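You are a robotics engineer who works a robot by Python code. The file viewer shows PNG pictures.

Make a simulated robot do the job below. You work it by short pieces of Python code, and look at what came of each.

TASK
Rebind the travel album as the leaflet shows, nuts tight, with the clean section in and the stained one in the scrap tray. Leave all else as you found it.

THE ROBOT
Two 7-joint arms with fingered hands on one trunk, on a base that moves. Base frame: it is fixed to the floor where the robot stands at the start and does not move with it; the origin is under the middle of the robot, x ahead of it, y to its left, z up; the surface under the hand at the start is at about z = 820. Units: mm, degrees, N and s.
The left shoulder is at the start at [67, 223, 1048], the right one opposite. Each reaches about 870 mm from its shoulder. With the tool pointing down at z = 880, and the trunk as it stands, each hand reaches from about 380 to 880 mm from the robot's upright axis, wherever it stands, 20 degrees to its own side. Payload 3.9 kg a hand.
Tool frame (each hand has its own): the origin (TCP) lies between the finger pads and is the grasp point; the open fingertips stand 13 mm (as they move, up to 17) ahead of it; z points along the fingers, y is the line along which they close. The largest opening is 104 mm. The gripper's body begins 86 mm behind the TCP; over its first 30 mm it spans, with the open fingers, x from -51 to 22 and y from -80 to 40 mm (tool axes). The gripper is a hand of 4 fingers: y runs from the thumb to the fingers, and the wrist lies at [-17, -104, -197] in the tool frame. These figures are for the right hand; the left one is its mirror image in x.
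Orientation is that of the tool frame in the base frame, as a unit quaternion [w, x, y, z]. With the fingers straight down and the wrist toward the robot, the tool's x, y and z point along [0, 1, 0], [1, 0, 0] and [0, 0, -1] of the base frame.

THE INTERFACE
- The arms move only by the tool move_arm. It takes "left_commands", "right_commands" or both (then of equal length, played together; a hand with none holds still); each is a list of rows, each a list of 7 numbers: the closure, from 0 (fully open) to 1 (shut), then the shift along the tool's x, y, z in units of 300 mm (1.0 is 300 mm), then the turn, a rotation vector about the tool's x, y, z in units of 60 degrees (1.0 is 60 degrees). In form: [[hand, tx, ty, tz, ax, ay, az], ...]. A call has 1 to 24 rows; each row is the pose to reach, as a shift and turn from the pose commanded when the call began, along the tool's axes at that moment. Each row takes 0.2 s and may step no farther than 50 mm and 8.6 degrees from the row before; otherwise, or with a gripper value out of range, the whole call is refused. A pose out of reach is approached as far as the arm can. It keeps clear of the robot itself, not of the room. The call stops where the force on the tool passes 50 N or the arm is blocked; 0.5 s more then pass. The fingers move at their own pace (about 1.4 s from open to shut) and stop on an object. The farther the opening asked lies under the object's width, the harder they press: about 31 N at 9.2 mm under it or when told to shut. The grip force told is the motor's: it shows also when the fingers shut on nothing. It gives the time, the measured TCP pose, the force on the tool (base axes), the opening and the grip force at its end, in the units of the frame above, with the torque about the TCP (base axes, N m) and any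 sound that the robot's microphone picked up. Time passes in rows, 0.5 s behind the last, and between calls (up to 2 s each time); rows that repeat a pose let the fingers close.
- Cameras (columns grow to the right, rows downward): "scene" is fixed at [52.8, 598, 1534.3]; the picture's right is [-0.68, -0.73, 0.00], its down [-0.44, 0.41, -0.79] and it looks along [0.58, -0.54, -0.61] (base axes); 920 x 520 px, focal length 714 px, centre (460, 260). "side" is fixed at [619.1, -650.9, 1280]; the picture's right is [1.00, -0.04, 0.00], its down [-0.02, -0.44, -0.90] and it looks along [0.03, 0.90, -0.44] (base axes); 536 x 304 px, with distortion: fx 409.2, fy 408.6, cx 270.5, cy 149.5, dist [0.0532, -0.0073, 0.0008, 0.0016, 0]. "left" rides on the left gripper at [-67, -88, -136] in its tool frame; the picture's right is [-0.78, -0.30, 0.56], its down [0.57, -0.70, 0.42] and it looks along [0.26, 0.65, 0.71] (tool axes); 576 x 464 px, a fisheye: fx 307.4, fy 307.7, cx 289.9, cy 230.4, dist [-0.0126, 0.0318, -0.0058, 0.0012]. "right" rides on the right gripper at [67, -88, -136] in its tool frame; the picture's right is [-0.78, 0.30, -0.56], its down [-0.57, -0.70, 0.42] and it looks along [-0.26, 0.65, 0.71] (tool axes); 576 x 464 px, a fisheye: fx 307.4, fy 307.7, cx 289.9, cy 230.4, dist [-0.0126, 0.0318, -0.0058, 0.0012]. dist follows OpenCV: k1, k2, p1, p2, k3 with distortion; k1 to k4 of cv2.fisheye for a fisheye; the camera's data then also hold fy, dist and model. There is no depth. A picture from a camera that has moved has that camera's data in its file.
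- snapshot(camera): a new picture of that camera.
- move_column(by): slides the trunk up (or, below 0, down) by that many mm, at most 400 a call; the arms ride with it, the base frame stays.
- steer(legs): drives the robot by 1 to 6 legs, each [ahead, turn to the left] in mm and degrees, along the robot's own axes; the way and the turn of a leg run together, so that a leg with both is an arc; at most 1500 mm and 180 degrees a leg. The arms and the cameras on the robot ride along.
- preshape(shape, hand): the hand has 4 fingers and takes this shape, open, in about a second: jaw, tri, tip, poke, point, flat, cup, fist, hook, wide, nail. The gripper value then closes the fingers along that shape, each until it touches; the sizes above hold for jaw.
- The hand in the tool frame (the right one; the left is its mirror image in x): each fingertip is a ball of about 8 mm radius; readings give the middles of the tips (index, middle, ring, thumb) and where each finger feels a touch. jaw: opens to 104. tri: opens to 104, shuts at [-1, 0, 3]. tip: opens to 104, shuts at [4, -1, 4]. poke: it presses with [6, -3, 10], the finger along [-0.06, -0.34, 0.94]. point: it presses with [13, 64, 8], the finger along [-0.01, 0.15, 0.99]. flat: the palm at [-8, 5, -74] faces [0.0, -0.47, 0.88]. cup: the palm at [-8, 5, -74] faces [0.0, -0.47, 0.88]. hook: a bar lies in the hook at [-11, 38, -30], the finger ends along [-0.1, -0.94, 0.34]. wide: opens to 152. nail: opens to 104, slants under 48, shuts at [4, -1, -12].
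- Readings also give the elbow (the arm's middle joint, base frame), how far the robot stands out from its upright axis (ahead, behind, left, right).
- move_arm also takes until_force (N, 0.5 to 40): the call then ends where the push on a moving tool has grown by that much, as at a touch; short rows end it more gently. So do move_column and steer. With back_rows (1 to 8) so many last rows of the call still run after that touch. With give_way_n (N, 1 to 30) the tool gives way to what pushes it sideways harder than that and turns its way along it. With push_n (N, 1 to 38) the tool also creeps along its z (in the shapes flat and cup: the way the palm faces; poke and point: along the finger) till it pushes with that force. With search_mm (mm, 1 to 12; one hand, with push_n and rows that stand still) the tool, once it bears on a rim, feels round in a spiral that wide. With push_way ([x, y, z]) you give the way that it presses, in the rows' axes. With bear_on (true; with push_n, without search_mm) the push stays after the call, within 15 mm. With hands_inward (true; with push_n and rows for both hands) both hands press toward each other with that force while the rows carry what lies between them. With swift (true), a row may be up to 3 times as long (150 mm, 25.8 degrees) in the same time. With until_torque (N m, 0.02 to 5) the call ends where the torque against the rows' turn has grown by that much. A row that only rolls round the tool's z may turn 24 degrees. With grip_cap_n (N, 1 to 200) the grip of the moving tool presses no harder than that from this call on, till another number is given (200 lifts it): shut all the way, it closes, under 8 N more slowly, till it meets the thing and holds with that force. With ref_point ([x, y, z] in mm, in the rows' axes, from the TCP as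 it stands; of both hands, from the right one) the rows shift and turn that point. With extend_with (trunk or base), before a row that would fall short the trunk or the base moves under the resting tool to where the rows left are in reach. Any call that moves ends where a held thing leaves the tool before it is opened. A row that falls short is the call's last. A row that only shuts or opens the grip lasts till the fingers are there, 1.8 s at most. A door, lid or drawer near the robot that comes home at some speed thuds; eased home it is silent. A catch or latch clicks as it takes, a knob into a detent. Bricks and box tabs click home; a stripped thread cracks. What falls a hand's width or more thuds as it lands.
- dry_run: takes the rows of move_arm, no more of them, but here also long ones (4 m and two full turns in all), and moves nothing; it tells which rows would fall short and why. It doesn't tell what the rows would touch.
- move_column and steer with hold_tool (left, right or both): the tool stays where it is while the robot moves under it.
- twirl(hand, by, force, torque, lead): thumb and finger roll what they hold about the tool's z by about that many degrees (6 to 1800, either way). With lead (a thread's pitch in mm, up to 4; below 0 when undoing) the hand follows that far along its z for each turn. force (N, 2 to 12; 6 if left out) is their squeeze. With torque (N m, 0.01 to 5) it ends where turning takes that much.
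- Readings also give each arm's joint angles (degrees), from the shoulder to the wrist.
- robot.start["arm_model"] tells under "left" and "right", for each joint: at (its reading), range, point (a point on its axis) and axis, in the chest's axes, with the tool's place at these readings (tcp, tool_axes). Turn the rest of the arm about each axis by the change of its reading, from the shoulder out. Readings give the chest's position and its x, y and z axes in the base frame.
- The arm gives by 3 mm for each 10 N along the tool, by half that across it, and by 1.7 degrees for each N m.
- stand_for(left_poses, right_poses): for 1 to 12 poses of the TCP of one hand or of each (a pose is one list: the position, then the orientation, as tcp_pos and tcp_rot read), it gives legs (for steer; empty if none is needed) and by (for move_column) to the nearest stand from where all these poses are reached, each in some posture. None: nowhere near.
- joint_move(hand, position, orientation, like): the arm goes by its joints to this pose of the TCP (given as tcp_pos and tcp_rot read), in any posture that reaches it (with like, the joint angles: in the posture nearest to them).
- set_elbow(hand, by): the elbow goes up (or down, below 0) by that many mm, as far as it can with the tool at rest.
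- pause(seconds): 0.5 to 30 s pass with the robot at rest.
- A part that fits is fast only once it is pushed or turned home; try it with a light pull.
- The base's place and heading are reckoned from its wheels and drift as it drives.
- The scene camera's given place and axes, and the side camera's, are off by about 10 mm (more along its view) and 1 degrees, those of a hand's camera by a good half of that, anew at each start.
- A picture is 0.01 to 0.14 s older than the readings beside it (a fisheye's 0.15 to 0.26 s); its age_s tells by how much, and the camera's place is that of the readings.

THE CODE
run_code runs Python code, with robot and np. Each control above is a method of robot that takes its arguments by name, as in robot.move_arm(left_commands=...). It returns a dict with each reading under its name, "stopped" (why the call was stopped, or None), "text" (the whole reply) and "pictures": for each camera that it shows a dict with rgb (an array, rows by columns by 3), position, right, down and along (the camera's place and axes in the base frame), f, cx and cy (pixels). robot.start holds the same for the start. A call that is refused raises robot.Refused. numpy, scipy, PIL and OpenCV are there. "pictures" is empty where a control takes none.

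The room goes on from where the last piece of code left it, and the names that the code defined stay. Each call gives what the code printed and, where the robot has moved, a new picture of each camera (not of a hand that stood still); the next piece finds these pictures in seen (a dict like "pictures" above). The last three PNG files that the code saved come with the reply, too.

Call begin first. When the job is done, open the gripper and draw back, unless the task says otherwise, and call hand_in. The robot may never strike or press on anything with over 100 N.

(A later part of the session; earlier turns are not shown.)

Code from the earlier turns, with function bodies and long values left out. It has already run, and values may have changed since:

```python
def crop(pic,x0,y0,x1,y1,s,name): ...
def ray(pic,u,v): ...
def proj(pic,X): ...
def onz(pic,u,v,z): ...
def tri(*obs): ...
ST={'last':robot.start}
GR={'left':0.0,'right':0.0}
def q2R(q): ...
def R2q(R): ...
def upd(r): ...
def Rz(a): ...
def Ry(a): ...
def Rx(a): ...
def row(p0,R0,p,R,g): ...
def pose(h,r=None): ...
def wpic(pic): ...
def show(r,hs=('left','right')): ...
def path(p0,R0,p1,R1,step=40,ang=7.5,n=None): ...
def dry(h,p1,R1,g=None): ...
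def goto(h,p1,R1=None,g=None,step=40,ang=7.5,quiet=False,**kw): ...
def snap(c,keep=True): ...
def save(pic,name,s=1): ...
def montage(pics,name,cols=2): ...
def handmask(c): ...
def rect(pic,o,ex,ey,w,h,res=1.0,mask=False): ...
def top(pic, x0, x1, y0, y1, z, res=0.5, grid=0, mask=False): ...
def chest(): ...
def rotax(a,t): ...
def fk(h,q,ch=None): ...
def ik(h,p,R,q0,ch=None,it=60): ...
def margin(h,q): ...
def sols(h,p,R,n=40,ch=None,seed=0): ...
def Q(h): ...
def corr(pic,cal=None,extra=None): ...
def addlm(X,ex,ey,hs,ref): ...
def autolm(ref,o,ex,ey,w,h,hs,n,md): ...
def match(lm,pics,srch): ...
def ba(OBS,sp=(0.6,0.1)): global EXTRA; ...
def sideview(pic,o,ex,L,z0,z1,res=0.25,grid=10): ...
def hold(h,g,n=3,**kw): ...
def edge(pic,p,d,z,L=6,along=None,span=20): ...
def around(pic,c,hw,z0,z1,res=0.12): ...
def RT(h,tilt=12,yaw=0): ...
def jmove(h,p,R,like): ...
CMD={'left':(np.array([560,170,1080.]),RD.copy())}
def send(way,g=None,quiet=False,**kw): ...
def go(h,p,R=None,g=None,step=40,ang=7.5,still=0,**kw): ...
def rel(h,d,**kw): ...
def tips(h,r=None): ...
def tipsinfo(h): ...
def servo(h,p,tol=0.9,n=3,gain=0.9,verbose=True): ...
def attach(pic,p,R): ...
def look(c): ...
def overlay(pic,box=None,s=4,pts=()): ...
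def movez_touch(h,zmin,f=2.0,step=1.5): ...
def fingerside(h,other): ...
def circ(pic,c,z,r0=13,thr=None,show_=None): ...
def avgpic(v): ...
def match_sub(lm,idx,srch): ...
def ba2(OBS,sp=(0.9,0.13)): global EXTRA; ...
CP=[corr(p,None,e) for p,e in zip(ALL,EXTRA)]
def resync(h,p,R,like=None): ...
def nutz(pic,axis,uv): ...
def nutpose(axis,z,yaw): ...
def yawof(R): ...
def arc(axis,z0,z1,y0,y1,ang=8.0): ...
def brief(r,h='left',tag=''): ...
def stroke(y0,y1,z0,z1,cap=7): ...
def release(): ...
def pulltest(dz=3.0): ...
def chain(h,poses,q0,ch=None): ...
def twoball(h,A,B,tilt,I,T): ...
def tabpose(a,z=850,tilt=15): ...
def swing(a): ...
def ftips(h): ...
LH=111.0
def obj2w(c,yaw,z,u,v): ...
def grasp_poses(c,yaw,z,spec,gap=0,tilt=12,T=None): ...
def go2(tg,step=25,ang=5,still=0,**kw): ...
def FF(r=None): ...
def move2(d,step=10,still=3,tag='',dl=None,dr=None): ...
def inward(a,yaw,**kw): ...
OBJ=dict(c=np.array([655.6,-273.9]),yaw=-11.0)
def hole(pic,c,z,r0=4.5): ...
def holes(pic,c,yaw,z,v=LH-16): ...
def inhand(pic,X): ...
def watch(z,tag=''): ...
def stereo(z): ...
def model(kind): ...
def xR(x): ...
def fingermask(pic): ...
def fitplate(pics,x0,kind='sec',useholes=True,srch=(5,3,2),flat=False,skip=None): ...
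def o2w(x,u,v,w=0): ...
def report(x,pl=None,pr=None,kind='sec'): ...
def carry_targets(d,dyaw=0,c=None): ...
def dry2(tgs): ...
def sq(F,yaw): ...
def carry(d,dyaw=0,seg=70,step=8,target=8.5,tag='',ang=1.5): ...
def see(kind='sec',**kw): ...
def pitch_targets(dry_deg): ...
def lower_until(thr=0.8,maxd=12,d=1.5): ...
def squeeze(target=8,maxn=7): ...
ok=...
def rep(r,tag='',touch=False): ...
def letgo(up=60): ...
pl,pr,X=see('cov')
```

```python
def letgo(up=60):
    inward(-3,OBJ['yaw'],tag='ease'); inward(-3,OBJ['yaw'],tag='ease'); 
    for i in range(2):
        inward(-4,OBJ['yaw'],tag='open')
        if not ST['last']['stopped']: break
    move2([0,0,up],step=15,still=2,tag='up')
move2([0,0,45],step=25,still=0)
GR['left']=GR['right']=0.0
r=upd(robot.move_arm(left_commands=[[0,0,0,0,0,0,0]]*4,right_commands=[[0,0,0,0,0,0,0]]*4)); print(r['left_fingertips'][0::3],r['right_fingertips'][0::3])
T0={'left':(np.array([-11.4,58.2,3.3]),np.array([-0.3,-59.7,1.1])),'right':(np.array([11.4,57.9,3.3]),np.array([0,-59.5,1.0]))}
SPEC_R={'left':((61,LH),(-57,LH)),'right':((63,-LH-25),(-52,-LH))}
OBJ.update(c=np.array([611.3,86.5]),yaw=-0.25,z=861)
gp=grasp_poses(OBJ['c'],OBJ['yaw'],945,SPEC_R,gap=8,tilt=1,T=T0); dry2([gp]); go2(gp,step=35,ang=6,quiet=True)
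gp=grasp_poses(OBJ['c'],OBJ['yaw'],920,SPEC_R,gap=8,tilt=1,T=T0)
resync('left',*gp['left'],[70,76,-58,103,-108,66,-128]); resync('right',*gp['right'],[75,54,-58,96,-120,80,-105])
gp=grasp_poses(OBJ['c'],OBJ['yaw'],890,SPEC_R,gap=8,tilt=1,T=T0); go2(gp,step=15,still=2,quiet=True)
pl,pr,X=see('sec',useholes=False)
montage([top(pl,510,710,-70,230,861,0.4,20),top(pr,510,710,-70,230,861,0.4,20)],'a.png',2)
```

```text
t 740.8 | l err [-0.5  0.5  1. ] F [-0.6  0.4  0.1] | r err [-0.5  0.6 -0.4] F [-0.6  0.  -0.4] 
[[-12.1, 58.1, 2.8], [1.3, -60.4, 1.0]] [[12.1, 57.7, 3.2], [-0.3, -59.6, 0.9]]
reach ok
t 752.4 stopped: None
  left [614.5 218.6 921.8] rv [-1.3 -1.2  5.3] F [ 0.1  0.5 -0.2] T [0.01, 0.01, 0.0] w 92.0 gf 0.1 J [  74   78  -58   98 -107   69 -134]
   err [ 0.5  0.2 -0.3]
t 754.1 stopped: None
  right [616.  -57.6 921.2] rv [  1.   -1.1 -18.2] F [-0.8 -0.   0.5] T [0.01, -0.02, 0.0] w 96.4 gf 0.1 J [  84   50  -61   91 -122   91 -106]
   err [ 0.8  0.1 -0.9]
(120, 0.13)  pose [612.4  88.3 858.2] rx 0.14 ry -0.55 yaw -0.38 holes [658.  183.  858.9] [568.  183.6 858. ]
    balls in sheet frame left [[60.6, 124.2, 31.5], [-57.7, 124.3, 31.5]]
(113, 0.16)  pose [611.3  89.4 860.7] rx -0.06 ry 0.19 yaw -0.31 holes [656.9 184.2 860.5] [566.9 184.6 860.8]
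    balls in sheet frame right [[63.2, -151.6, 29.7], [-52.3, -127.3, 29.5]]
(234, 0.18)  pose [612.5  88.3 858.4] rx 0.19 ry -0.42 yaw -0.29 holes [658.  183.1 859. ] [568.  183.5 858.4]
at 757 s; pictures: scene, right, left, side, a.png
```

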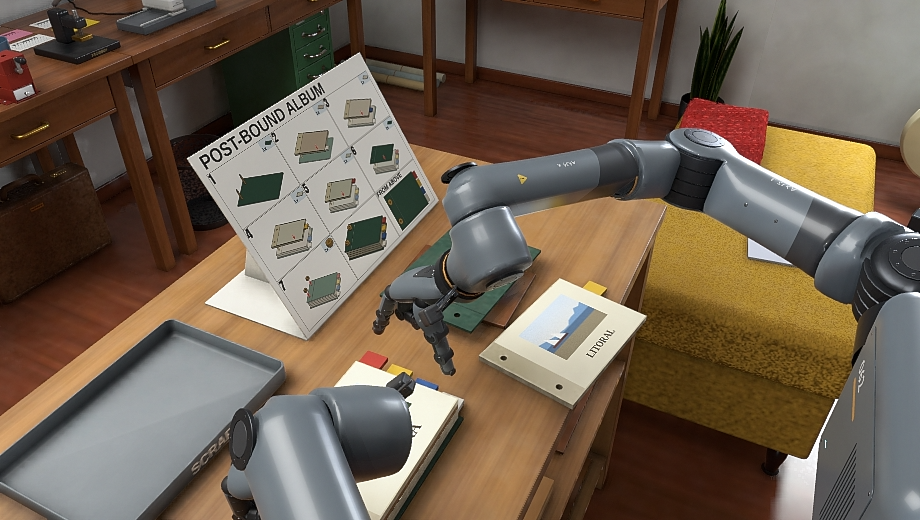

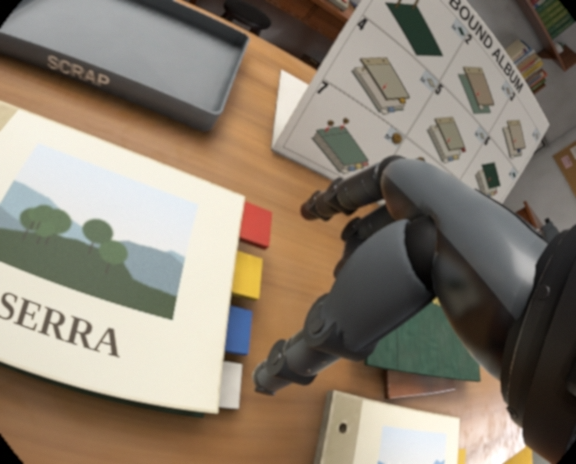

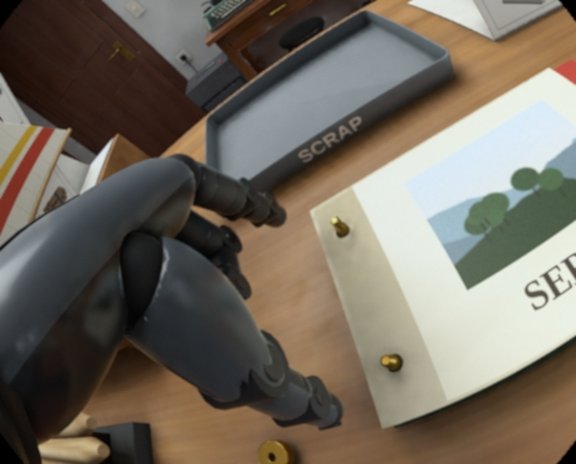

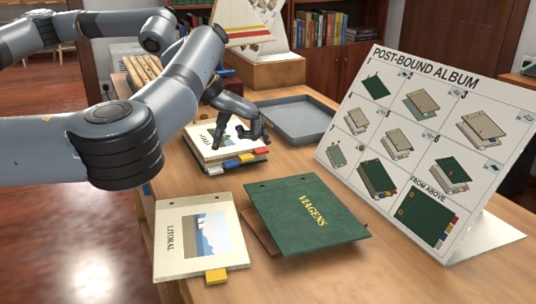

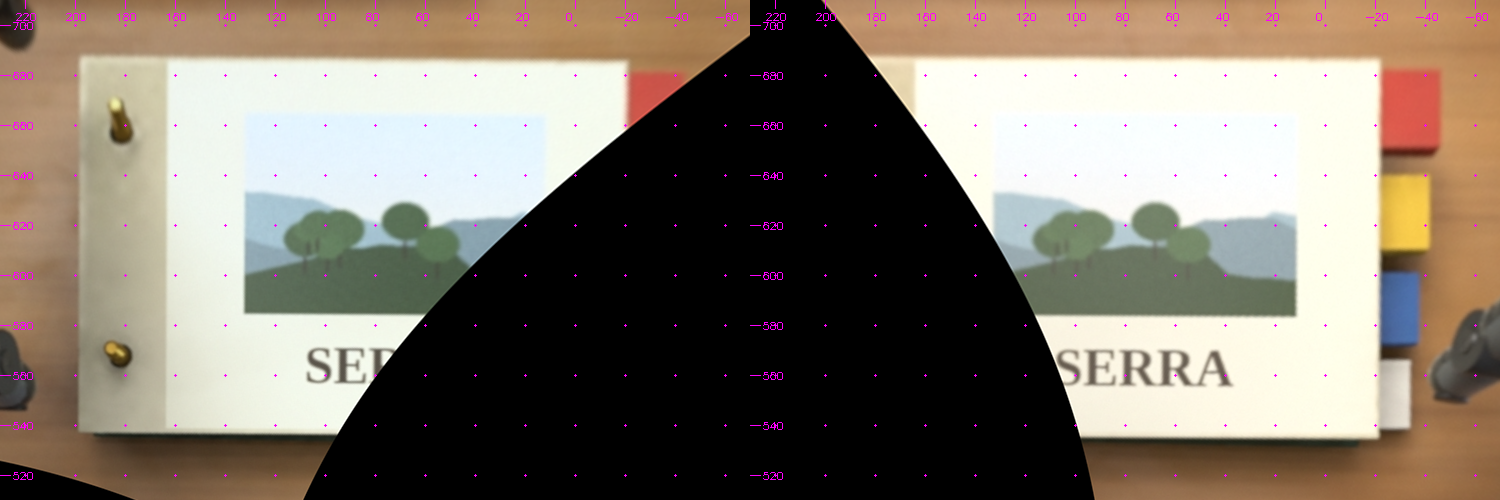

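```python
OBJ.update(c=np.array([612.0,88.5]),yaw=-0.3,z=860.5)
move2([0,0,0],dl=[0,-1.5,-32.5],dr=[0,4.2,-31.7],step=6,still=3,tag='down')
for h in('left','right'): tipsinfo(h)
F=move2([0,0,0],dl=[0,-3.5,0],dr=[0,3.5,0],step=1.5,still=3,tag='near')
squeeze(8); rep(ST['last'],touch=True)
move2([0,0,5],step=1.5,still=4,tag='lift'); OBJ['z']=864.5; rep(ST['last'],touch=True)
pl,pr,X=see('sec',useholes=False)
montage([overlay(pl,(200,160,480,460),3),overlay(pr,(110,160,390,460),3)],'a.png')
```

```text
down t 760.7 | l err [1.4 1.5 0.1] F [ 0.1 -0.3  0. ] | r err [ 0.2 -0.8  1.8] F [-0.2  0.1  0.1] 
left index [674.5 211.8 858.3] thumb [556.2 212.7 857.2] mid [615.3 212.2 857.7]
right index [674.  -60.7 860.2] thumb [558.7 -36.  860.3] mid [616.4 -48.3 860.3]
near t 762.3 | l err [-0.   0.7 -0. ] F [-0.1 -0.  -0.1] | r err [-0.1  0.2 -0.3] F [-0.2  0.2 -0. ] 
squeeze t 763.8 | l err [0.6 0.8 0.2] F [0.1 0.5 0.3] | r err [-0.6 -0.9  0.7] F [-0.3 -0.7  0.1] 
squeeze t 765.6 | l err [-1.2  1.6  0.2] F [-0.7  3.8 -0.4] | r err [ 0.9 -1.3  0.9] F [ 0.  -3.7 -0.7] 
squeeze t 767.4 | l err [-1.3  3.  -0. ] F [-0.3  7.5  0.4] | r err [ 2.1 -4.4 -0.5] F [ 1.4 -7.3  1.1] 
tips [[-11.2, 47.5, 5.0], [0.2, -57.0, 1.4]] [[11.2, 49.7, 5.1], [1.4, -56.6, 1.5]]
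 t 767.4 | l err [-1.3  3.  -0. ] F [-0.3  7.5  0.4] | r err [ 2.1 -4.4 -0.5] F [ 1.4 -7.3  1.1] 
       left_touch: [[-16.8, 48.3, 2.1], -, -, [-7.3, -57.3, -1.5]]
       right_touch: [[17.7, 48.5, 4.6], -, -, [7.3, -59.2, 0.9]]
lift t 769.9 | l err [-0.3  3.2 -1. ] F [-1.9  7.5 -1.1] | r err [ 1.1 -3.  -0.4] F [ 1.7 -7.7 -0.9] 
 t 769.9 | l err [-0.3  3.2 -1. ] F [-1.9  7.5 -1.1] | r err [ 1.1 -3.  -0.4] F [ 1.7 -7.7 -0.9] 
       left_touch: [[-18.2, 48.0, 1.6], -, -, [-7.1, -56.9, 0.3]]
       right_touch: [[16.2, 48.3, 4.0], -, -, [8.4, -58.4, 1.7]]
(92, 0.16)  pose [611.3  87.7 861.9] rx 0.49 ry -0.44 yaw -0.73 holes [657.5 182.1 863. ] [567.5 183.3 862.3]
    balls in sheet frame left [[49.6, 117.5, -3.5], [-55.3, 118.3, -1.3]]
(105, 0.09)  pose [611.9  89.3 864.1] rx 0.01 ry 0.09 yaw -0.66 holes [658.  183.8 864.1] [568.  184.8 864.2]
    balls in sheet frame right [[56.8, -142.8, -2.8], [-45.3, -119.4, -2.7]]
(197, 0.26)  pose [611.5  87.6 862. ] rx 0.55 ry -0.33 yaw -0.55 holes [657.4 182.2 863.2] [567.4 183.1 862.7]
at 771 s; pictures: scene, right, left, side, a.png
```

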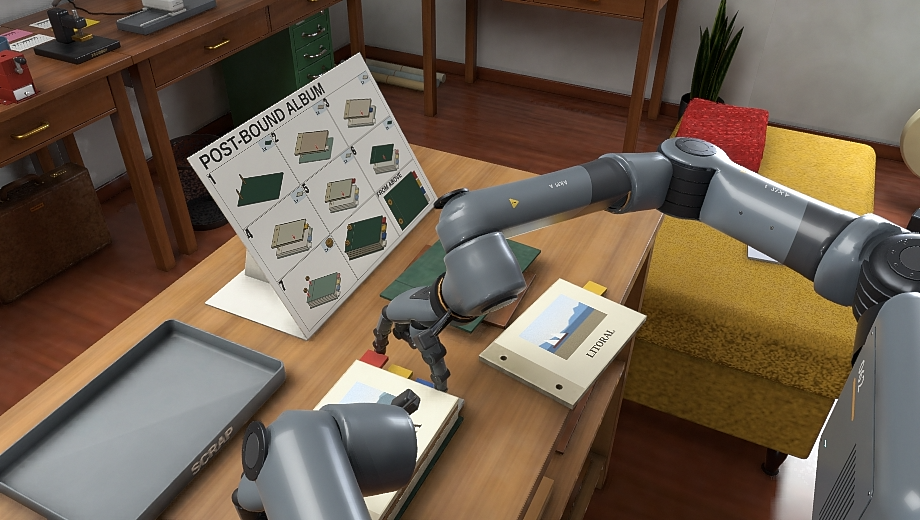

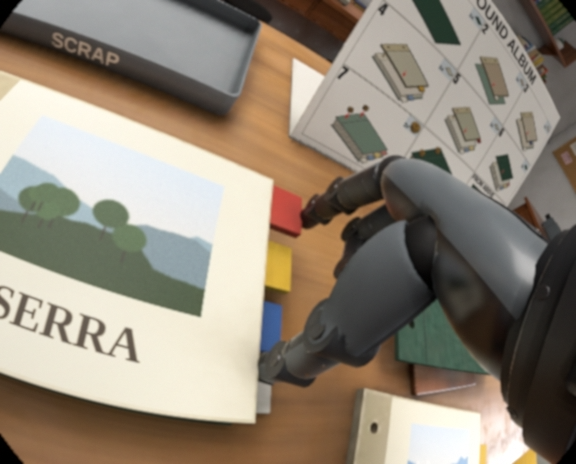

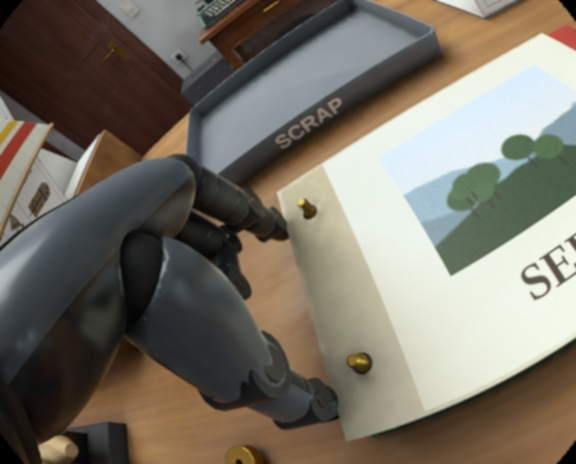

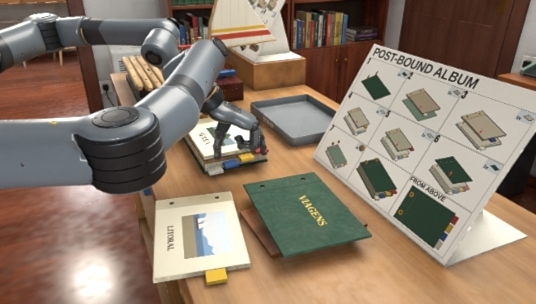

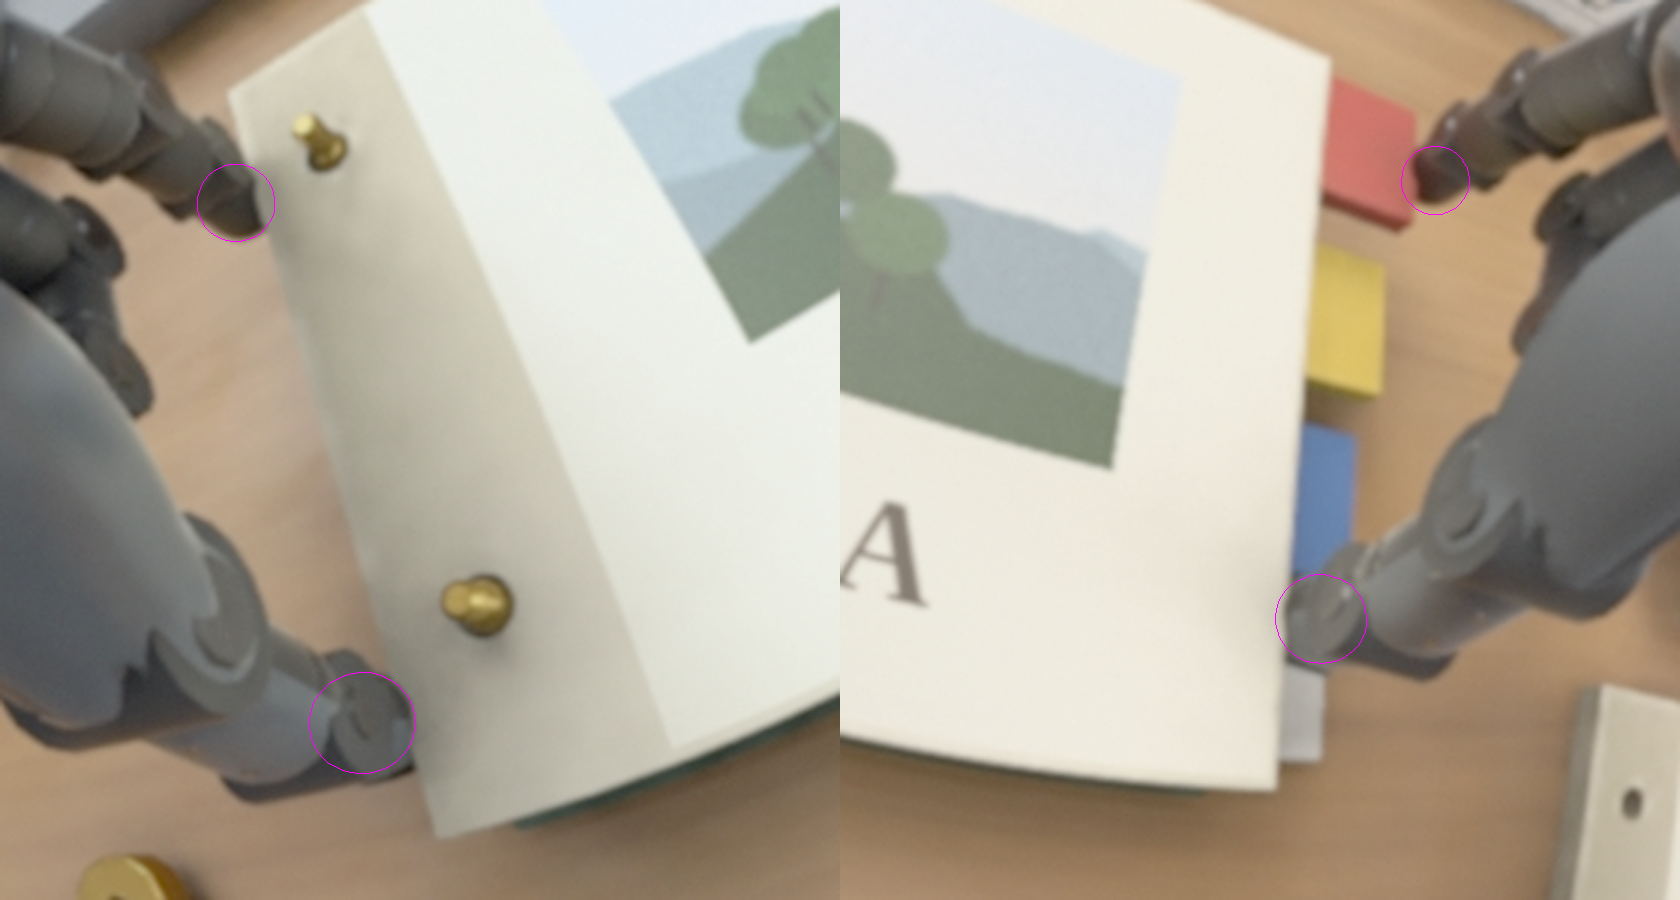

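```python
OBJ.update(c=np.array([611.6,88.3]),yaw=-0.6,z=864.5)
ok=True
for d in (7,7,8):
    ok=ok and carry([0,0,d],step=1.8,target=8)
    if -(FF()['left'][2]+FF()['right'][2])>4: ok=False
ok=ok and carry([0,0,14],step=5,target=8)
pl,pr,X=see('sec')
dry2([carry_targets([10,-180,0],-3),carry_targets([35.5,-360,0],-4.4),carry_targets([35.5,-360,-42],-4.4)])
```

```text
t 774.9 | l err [ 0.3  2.7 -0.8] F [-1.1  6.4 -1.9] | r err [ 1.8 -2.4 -1.8] F [ 1.3 -8.1 -0.9] 
   squeeze 7.2  weight 2.8
 t 777.1 | l err [ 0.1  3.5 -2.3] F [-1.   7.5 -1.3] | r err [ 2.5 -2.9 -1.1] F [ 1.3 -7.5 -1.1] 
   squeeze 7.5  weight 2.4
 t 779.4 | l err [-0.1  3.7 -1.9] F [-1.7  6.9 -1.4] | r err [ 1.8 -3.2 -1.1] F [ 1.6 -7.3 -1. ] 
   squeeze 7.1  weight 2.3
 t 781.1 | l err [ 0.3  1.4 -1.1] F [-1.1  8.6 -1.1] | r err [-0.1 -2.8 -1.6] F [ 1.7 -8.5 -0.8] 
   squeeze 8.5  weight 1.9
(104, 0.17)  pose [611.7  87.2 897.5] rx 0.46 ry -0.32 yaw -0.37 holes [657.3 181.9 898.5] [567.3 182.5 898. ]
    balls in sheet frame left [[63.3, 117.1, -1.2], [-54.4, 118.5, -0.5]]
(107, 0.11)  pose [611.3  89.  898.9] rx 0.34 ry 0.01 yaw -0.35 holes [656.9 183.7 899.5] [566.9 184.3 899.5]
    balls in sheet frame right [[56.8, -143.2, -1.8], [-45.7, -119.2, -0.7]]
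(210, 0.36)  pose [611.4  87.7 896.9] rx 0.31 ry -1.06 yaw -0.55 holes [657.3 182.3 898.3] [567.3 183.2 896.6]
reach ok
at 783 s; pictures: scene, right, left, side
```

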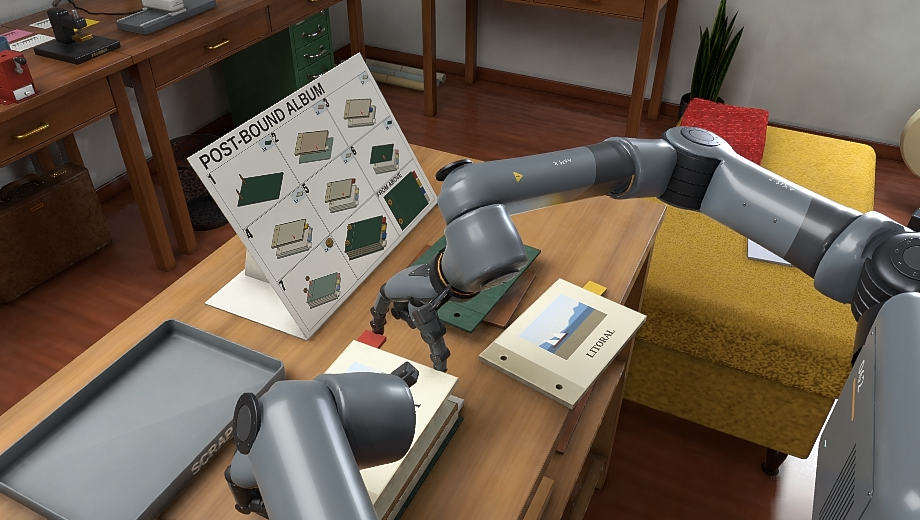

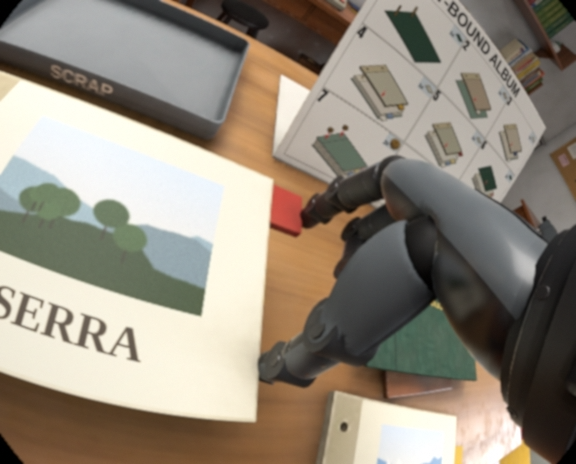

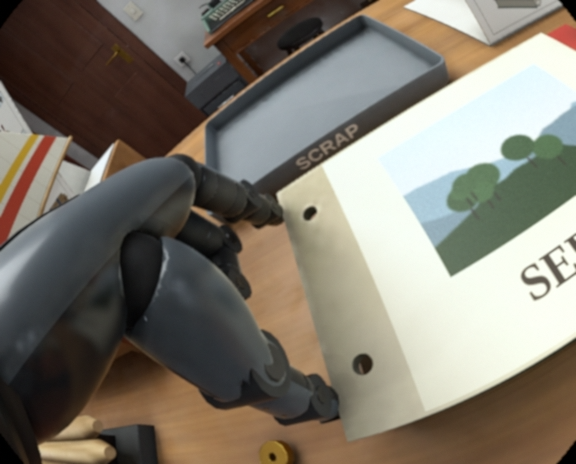

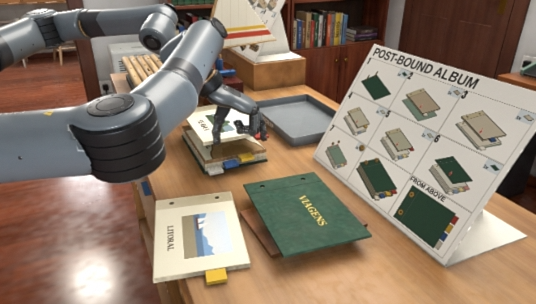

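```python
OBJ.update(c=np.array([611.5,88.0]),yaw=-0.4,z=899)
ok=carry([35.5,-361,0],dyaw=-4.6,target=8)
if ok: ok=carry([0,0,-35],step=6,target=8)
pl,pr,X=see('sec')
montage([top(pl,540,760,-430,-130,850,0.4,20),top(pr,540,760,-430,-130,850,0.4,20)],'a.png',2)
```

```text
squeeze 8.0  weight 1.7
   squeeze 8.4  weight 2.2
   squeeze 7.5  weight 1.9
   squeeze 7.8  weight 2.0
   squeeze 6.8  weight 1.9
 t 803.0 | l err [-0.7  2.7 -1. ] F [-1.   6.3 -0.9] | r err [-0.7 -4.2 -0.7] F [ 1.1 -6.7 -0.9] 
   squeeze 6.4  weight 1.8
   adjust t 804.6 | l err [-0.6  3.6 -0.9] F [-0.8  7.7 -1.1] | r err [-0.5 -4.7 -0.2] F [ 0.9 -7.8 -1.1] 
 t 807.3 | l err [ 0.8  4.2 -1.8] F [-0.9  8.2 -1.2] | r err [-0.4 -2.8 -0.3] F [ 1.  -8.2 -1.1] 
   squeeze 8.1  weight 2.2
(87, 0.11)  pose [ 646.7 -273.   861.1] rx 0.29 ry -0.50 yaw -4.71 holes [ 699.3 -182.   862. ] [ 609.7 -174.6  861.2]
    balls in sheet frame left [[63.4, 117.6, 0.6], [-52.8, 117.8, 0.2]]
(107, 0.09)  pose [ 647.5 -270.8  863.9] rx 0.08 ry -0.07 yaw -4.87 holes [ 700.4 -180.   864.1] [ 610.7 -172.4  864. ]
    balls in sheet frame right [[55.2, -142.6, -0.5], [-46.5, -119.4, 0.1]]
(195, 0.18)  pose [ 646.9 -272.4  861.4] rx 0.38 ry -1.05 yaw -4.57 holes [ 699.3 -181.3  862.9] [ 609.6 -174.2  861.2]
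at 809 s; pictures: scene, right, left, side, a.png
```

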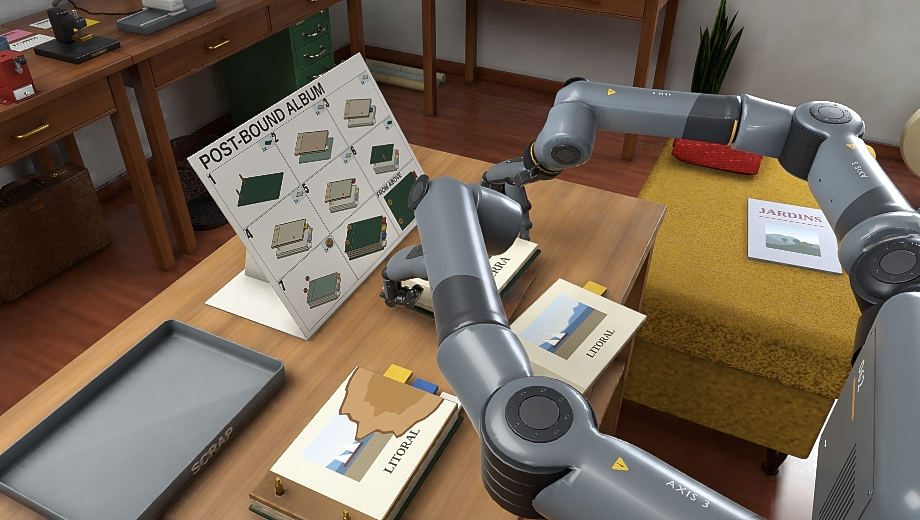

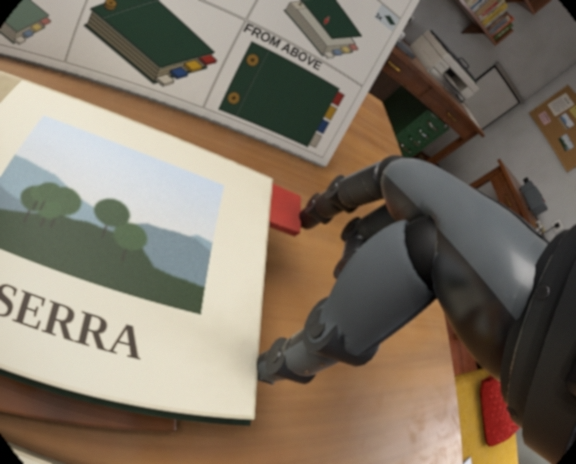

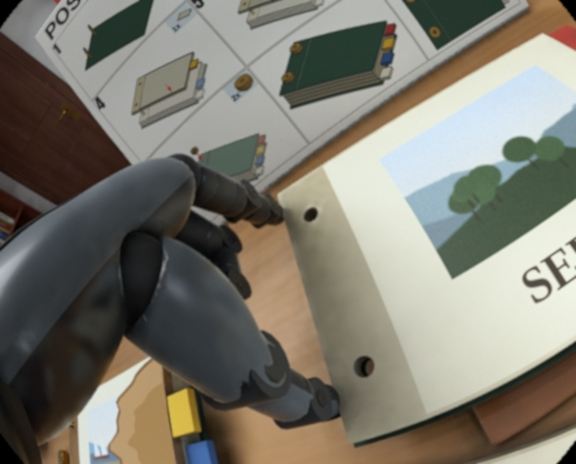

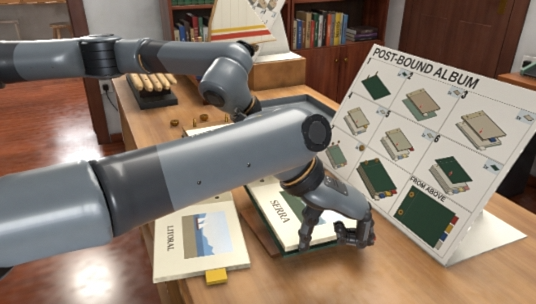

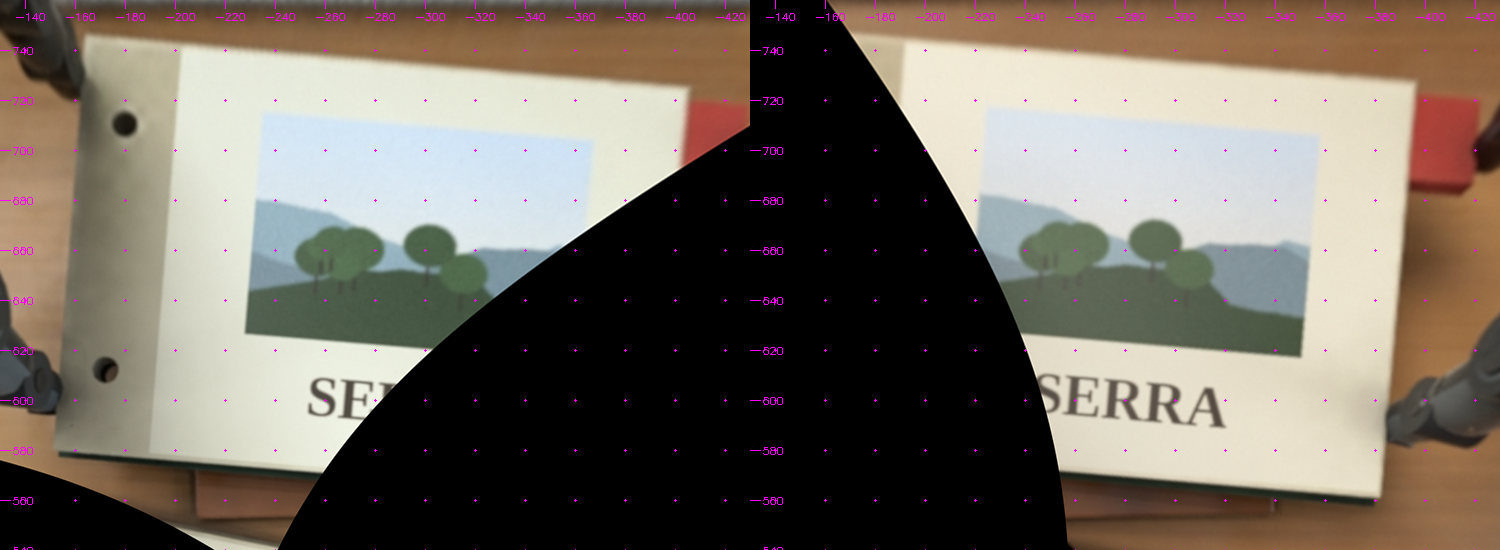

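```python
OBJ['z']=863
lower_until(thr=0.0,maxd=10)
letgo(45)
OBJ['z']=858.3
pl,pr,X=see('sec'); RED=X[2].copy()
```

```text
down 1.5 t 811.9 | l err [ 2.2  2.8 -2.5] F [-0.4  7.7 -0.9] | r err [ 0.8 -3.9 -0.4] F [ 1.  -7.8 -0.9] 
down 3.0 t 813.5 | l err [1.7 2.4 0.2] F [-0.9  8.1 -0.7] | r err [ 0.1 -3.1 -0.7] F [ 0.9 -8.2 -1.1] 
down 4.5 t 815.1 | l err [ 0.3  3.  -0.5] F [-0.7  8.   0.8] | r err [-1.4 -4.   1.8] F [ 0.9 -7.8 -0.4] 
ease t 817.1 | l err [ 0.9  0.9 -1.8] F [-0.7  4.2 -0.3] | r err [ 0.2 -2.2  0. ] F [ 1.  -4.9  0.3] 
ease t 819.4 | l err [0.4 0.6 0.2] F [-0.1  0.5  0.9] | r err [ 0.4 -0.1 -0.1] F [ 0.4 -1.3  0.3] 
open t 821.5 | l err [ 0.8 -0.2  0.8] F [0.1 0.1 0. ] | r err [ 0.4 -1.3  0.2] F [ 0.   0.1 -0. ] 
up t 823.1 | l err [-0.1  0.5  0.4] F [-0.4 -0.2 -0.2] | r err [ 0.4  1.  -1. ] F [0.1 0.  0.1] 
(168, 0.28)  pose [ 646.7 -274.   859.4] rx 0.65 ry 0.90 yaw -4.15 holes [ 698.5 -182.5  859.8] [ 608.7 -176.   861.2]
    balls in sheet frame left [[58.5, 125.2, 44.1], [-57.0, 126.6, 43.8]]
(115, 0.1)  pose [ 646.2 -271.   859.7] rx -0.02 ry 0.30 yaw -4.45 holes [ 698.5 -179.7  859.5] [ 608.7 -172.7  860. ]
    balls in sheet frame right [[63.4, -150.4, 44.9], [-53.4, -125.3, 43.5]]
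(285, 0.33)  pose [ 646.2 -272.7  856.8] rx 0.01 ry -1.68 yaw -4.64 holes [ 698.7 -181.6  858.1] [ 609.  -174.3  855.5]
at 824 s; pictures: scene, right, left, side
```

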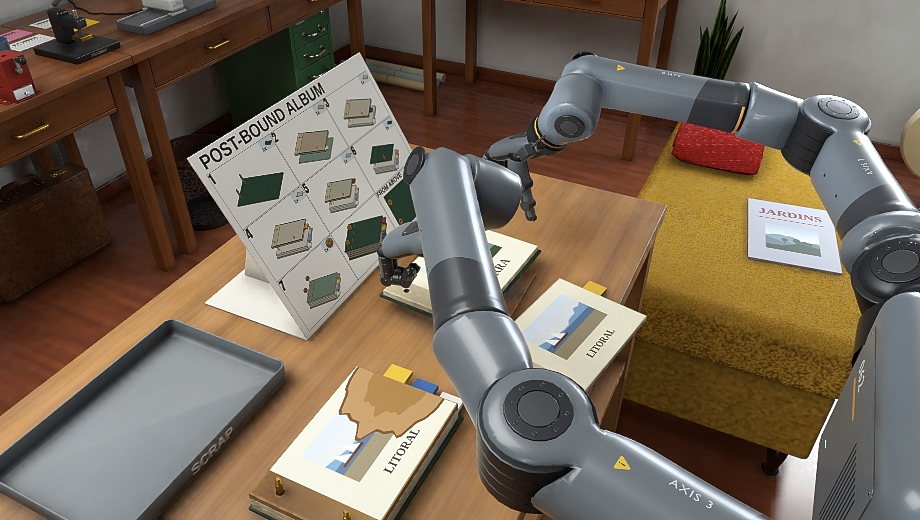

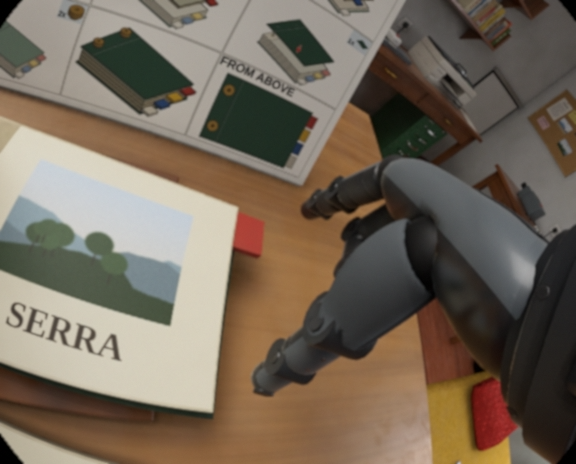

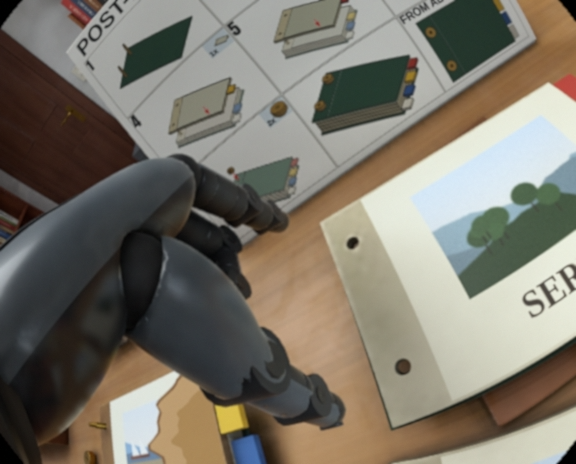

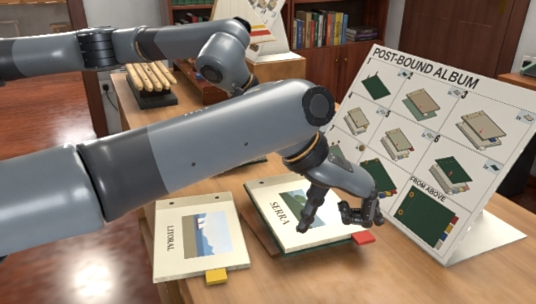

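```python
move2([0,0,45],step=25,still=0)
SPEC_S={'left':((61,LH),(-57,LH)),'right':((61,-LH),(-57,-LH))}
OBJ.update(c=np.array([612,88.5]),yaw=-0.3,z=851.5)
gp=grasp_poses(OBJ['c'],OBJ['yaw'],945,SPEC_S,gap=8,tilt=1,T=T0); dry2([gp]); go2(gp,step=35,ang=6,quiet=True)
c0=chest(); print(c0[0])
for dx in (100,120,140):
    for cc,zz in (((875,165),832),((875,165),895),((612,88.5),850)):
        g_=grasp_poses(cc,0,zz,SPEC_S,tilt=1,T=T0)
        print(dx,cc,zz,[chain(h,[g_[h]],Q(h),(c0[0]+[dx,0,0],c0[1]))[0] for h in g_])
pl=look('left'); pr=look('right')
montage([top(pl,500,1020,-90,340,845,0.7,20),top(pr,500,1020,-90,340,845,0.7,20)],'a.png',2)
for uv in ((130,402),(100,403),(170,405)): print(onz(CP[22],*uv,280))
```

```text
t 827.3 | l err [0.4 0.3 1.5] F [ 0.3  0.3 -0.7] | r err [-0.8  1.7 -0.2] F [-0.5 -0.5  0. ] 
reach ok
[   1.    -0.1 1038.3]
100 (875, 165) 832 [(True, 8, [71, 52, -58, 47, -107, 55, -164]), (True, 15, [90, 8, -60, 17, -124, 59, -143])]
100 (875, 165) 895 [(True, 7, [76, 53, -57, 47, -106, 61, -165]), (True, 15, [95, 9, -59, 17, -122, 64, -145])]
100 (612, 88.5) 850 [(True, 22, [61, 90, -56, 122, -114, 65, -119]), (True, 29, [77, 55, -64, 114, -125, 86, -99])]
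120 (875, 165) 832 [(True, 13, [69, 57, -59, 55, -108, 55, -159]), (True, 32, [87, 15, -63, 34, -125, 63, -134])]
120 (875, 165) 895 [(True, 11, [74, 58, -57, 55, -106, 62, -161]), (True, 32, [92, 17, -61, 34, -123, 68, -137])]
120 (612, 88.5) 850 [(True, 18, [60, 93, -55, 126, -114, 65, -117]), (True, 26, [77, 56, -64, 118, -125, 88, -97])]
140 (875, 165) 832 [(True, 16, [68, 61, -59, 63, -108, 56, -156]), (True, 38, [85, 20, -64, 44, -126, 67, -129])]
140 (875, 165) 895 [(True, 14, [73, 62, -57, 62, -106, 62, -158]), (True, 40, [90, 21, -62, 44, -123, 71, -132])]
140 (612, 88.5) 850 [(True, 13, [60, 96, -55, 131, -113, 64, -115]), (True, 22, [77, 57, -64, 122, -124, 90, -94])]
[236.3  17.4 280. ]
[215.4 100.6 280. ]
[246.9 -95.8 280. ]
at 833 s; pictures: scene, right, left, side, a.png
```

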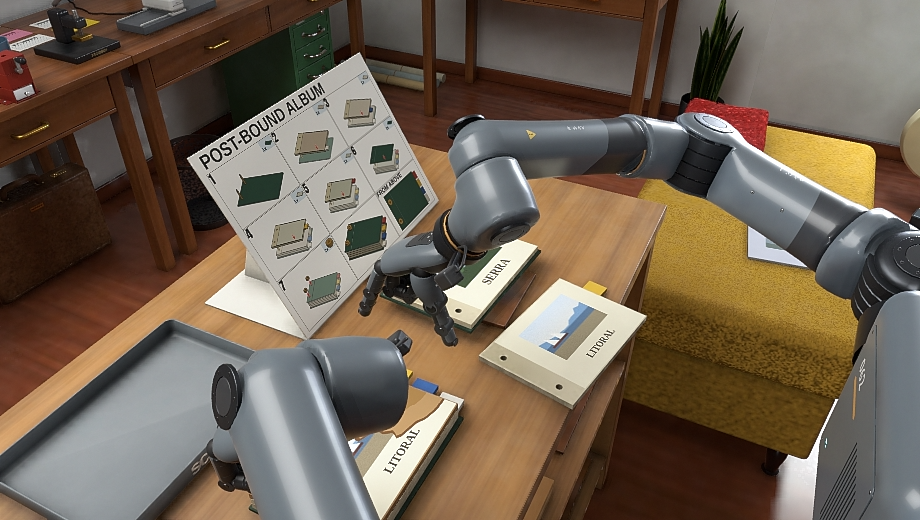

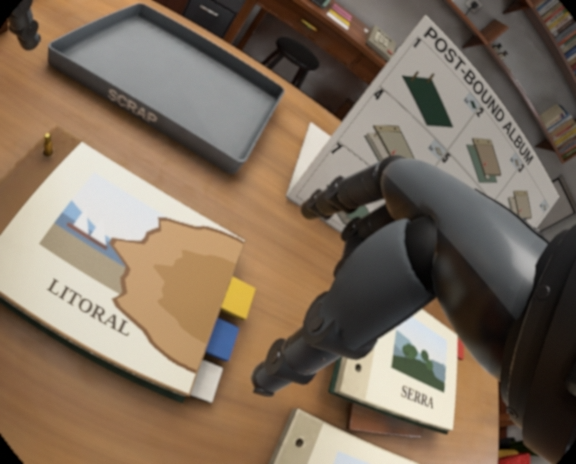

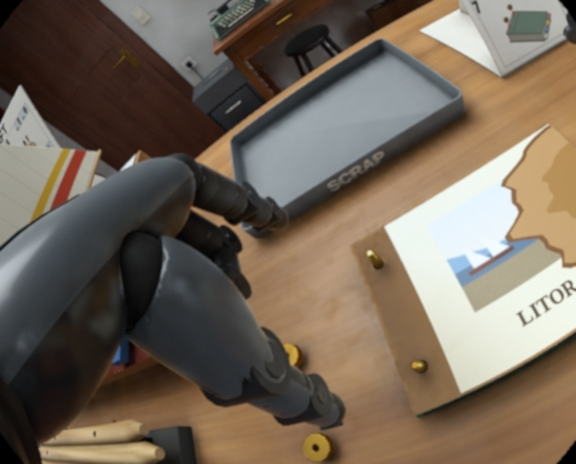

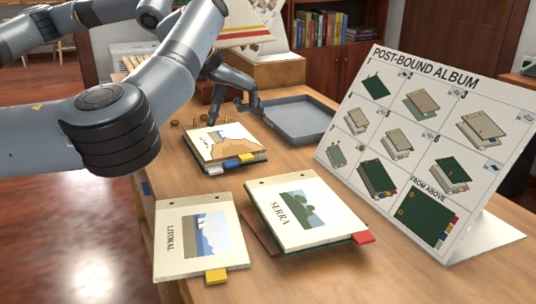

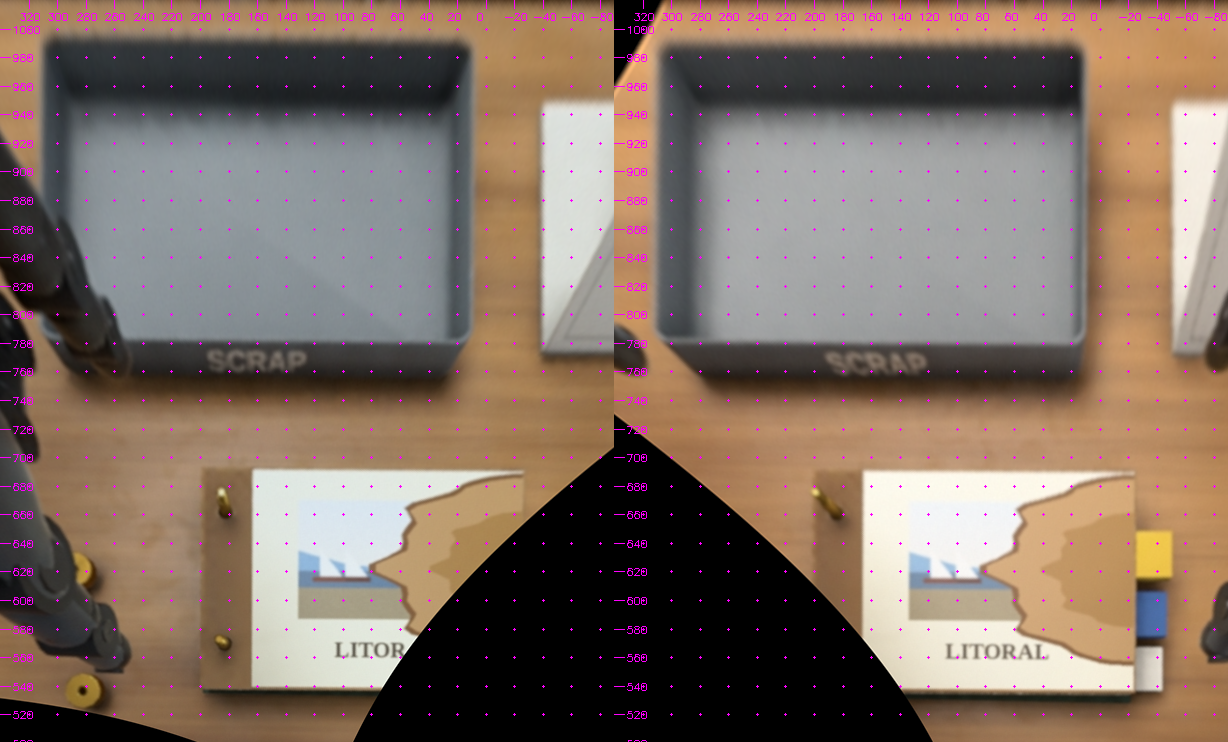

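```python
r=upd(robot.steer(legs=[[115,0]],hold_tool='both')); show(r); print(r['robot x, y, heading'],chest()[0])
gp=grasp_poses(OBJ['c'],OBJ['yaw'],915,SPEC_S,gap=8,tilt=2,T=T0)
resync('left',*gp['left'],[66,90,-55,124,-110,70,-120]); resync('right',*gp['right'],[80,56,-62,116,-122,92,-100])
gp=grasp_poses(OBJ['c'],OBJ['yaw'],882,SPEC_S,gap=8,tilt=2,T=T0); go2(gp,step=15,still=2,quiet=True)
pl,pr,X=see('sec',useholes=False)
montage([top(pl,510,1010,-70,330,851.5,0.6,20),top(pr,510,1010,-70,330,851.5,0.6,20)],'a.png',2)
```

```text
t 837.5 stopped: None
  left [613.4 220.3 947.2] rv [-0.9 -1.3  5.1] F [-0.3  0.2 -0.3] T [-0.01, 0.03, 0.02] w 94.6 gf 0.1 J [  68   97  -49  122 -100   71 -127]
  right [610.8 -41.5 948.6] rv [ 1.1 -0.9 -6.2] F [ 0.9 -0.1  0. ] T [0.04, 0.02, 0.02] w 104.1 gf 0.0 J [  85   59  -57  114 -113   94 -103]
[102.0, 42.2, 22.1] [ 113.4   -0.6 1038.1]
t 839.0 stopped: None
  left [615.4 221.3 916.8] rv [-2.  -0.7  5.1] F [ 0.2  0.6 -0.2] T [0.01, 0.01, 0.01] w 94.6 gf 0.2 J [  64   96  -51  122 -102   68 -125]
   err [ 0.6  0.8 -0.2]
t 840.5 stopped: None
  right [613.  -42.4 918.3] rv [ 2.  -0.9 -5.7] F [ 0.3 -0.2  0.3] T [-0.03, 0.03, 0.0] w 104.1 gf 0.1 J [  82   59  -59  116 -116   90 -102]
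   err [-0.5  0.9  1.3]
(113, 0.21)  pose [610.2  87.4 849.6] rx -0.02 ry -0.58 yaw -0.43 holes [655.9 182.  850. ] [566.  182.7 849.1]
    balls in sheet frame left [[60.5, 125.5, 31.7], [-56.0, 126.4, 34.7]]
(136, 0.22)  pose [611.4  89.5 851.6] rx -0.01 ry 2.42 yaw -0.35 holes [657.  184.3 849.7] [567.  184.8 853.5]
    balls in sheet frame right [[59.9, -125.3, 32.7], [-59.5, -126.8, 27.6]]
(243, 0.22)  pose [612.1  87.8 847.8] rx 0.18 ry -0.09 yaw -0.30 holes [657.6 182.5 848.2] [567.6 183.  848.1]
at 844 s; pictures: scene, right, left, side, a.png
```

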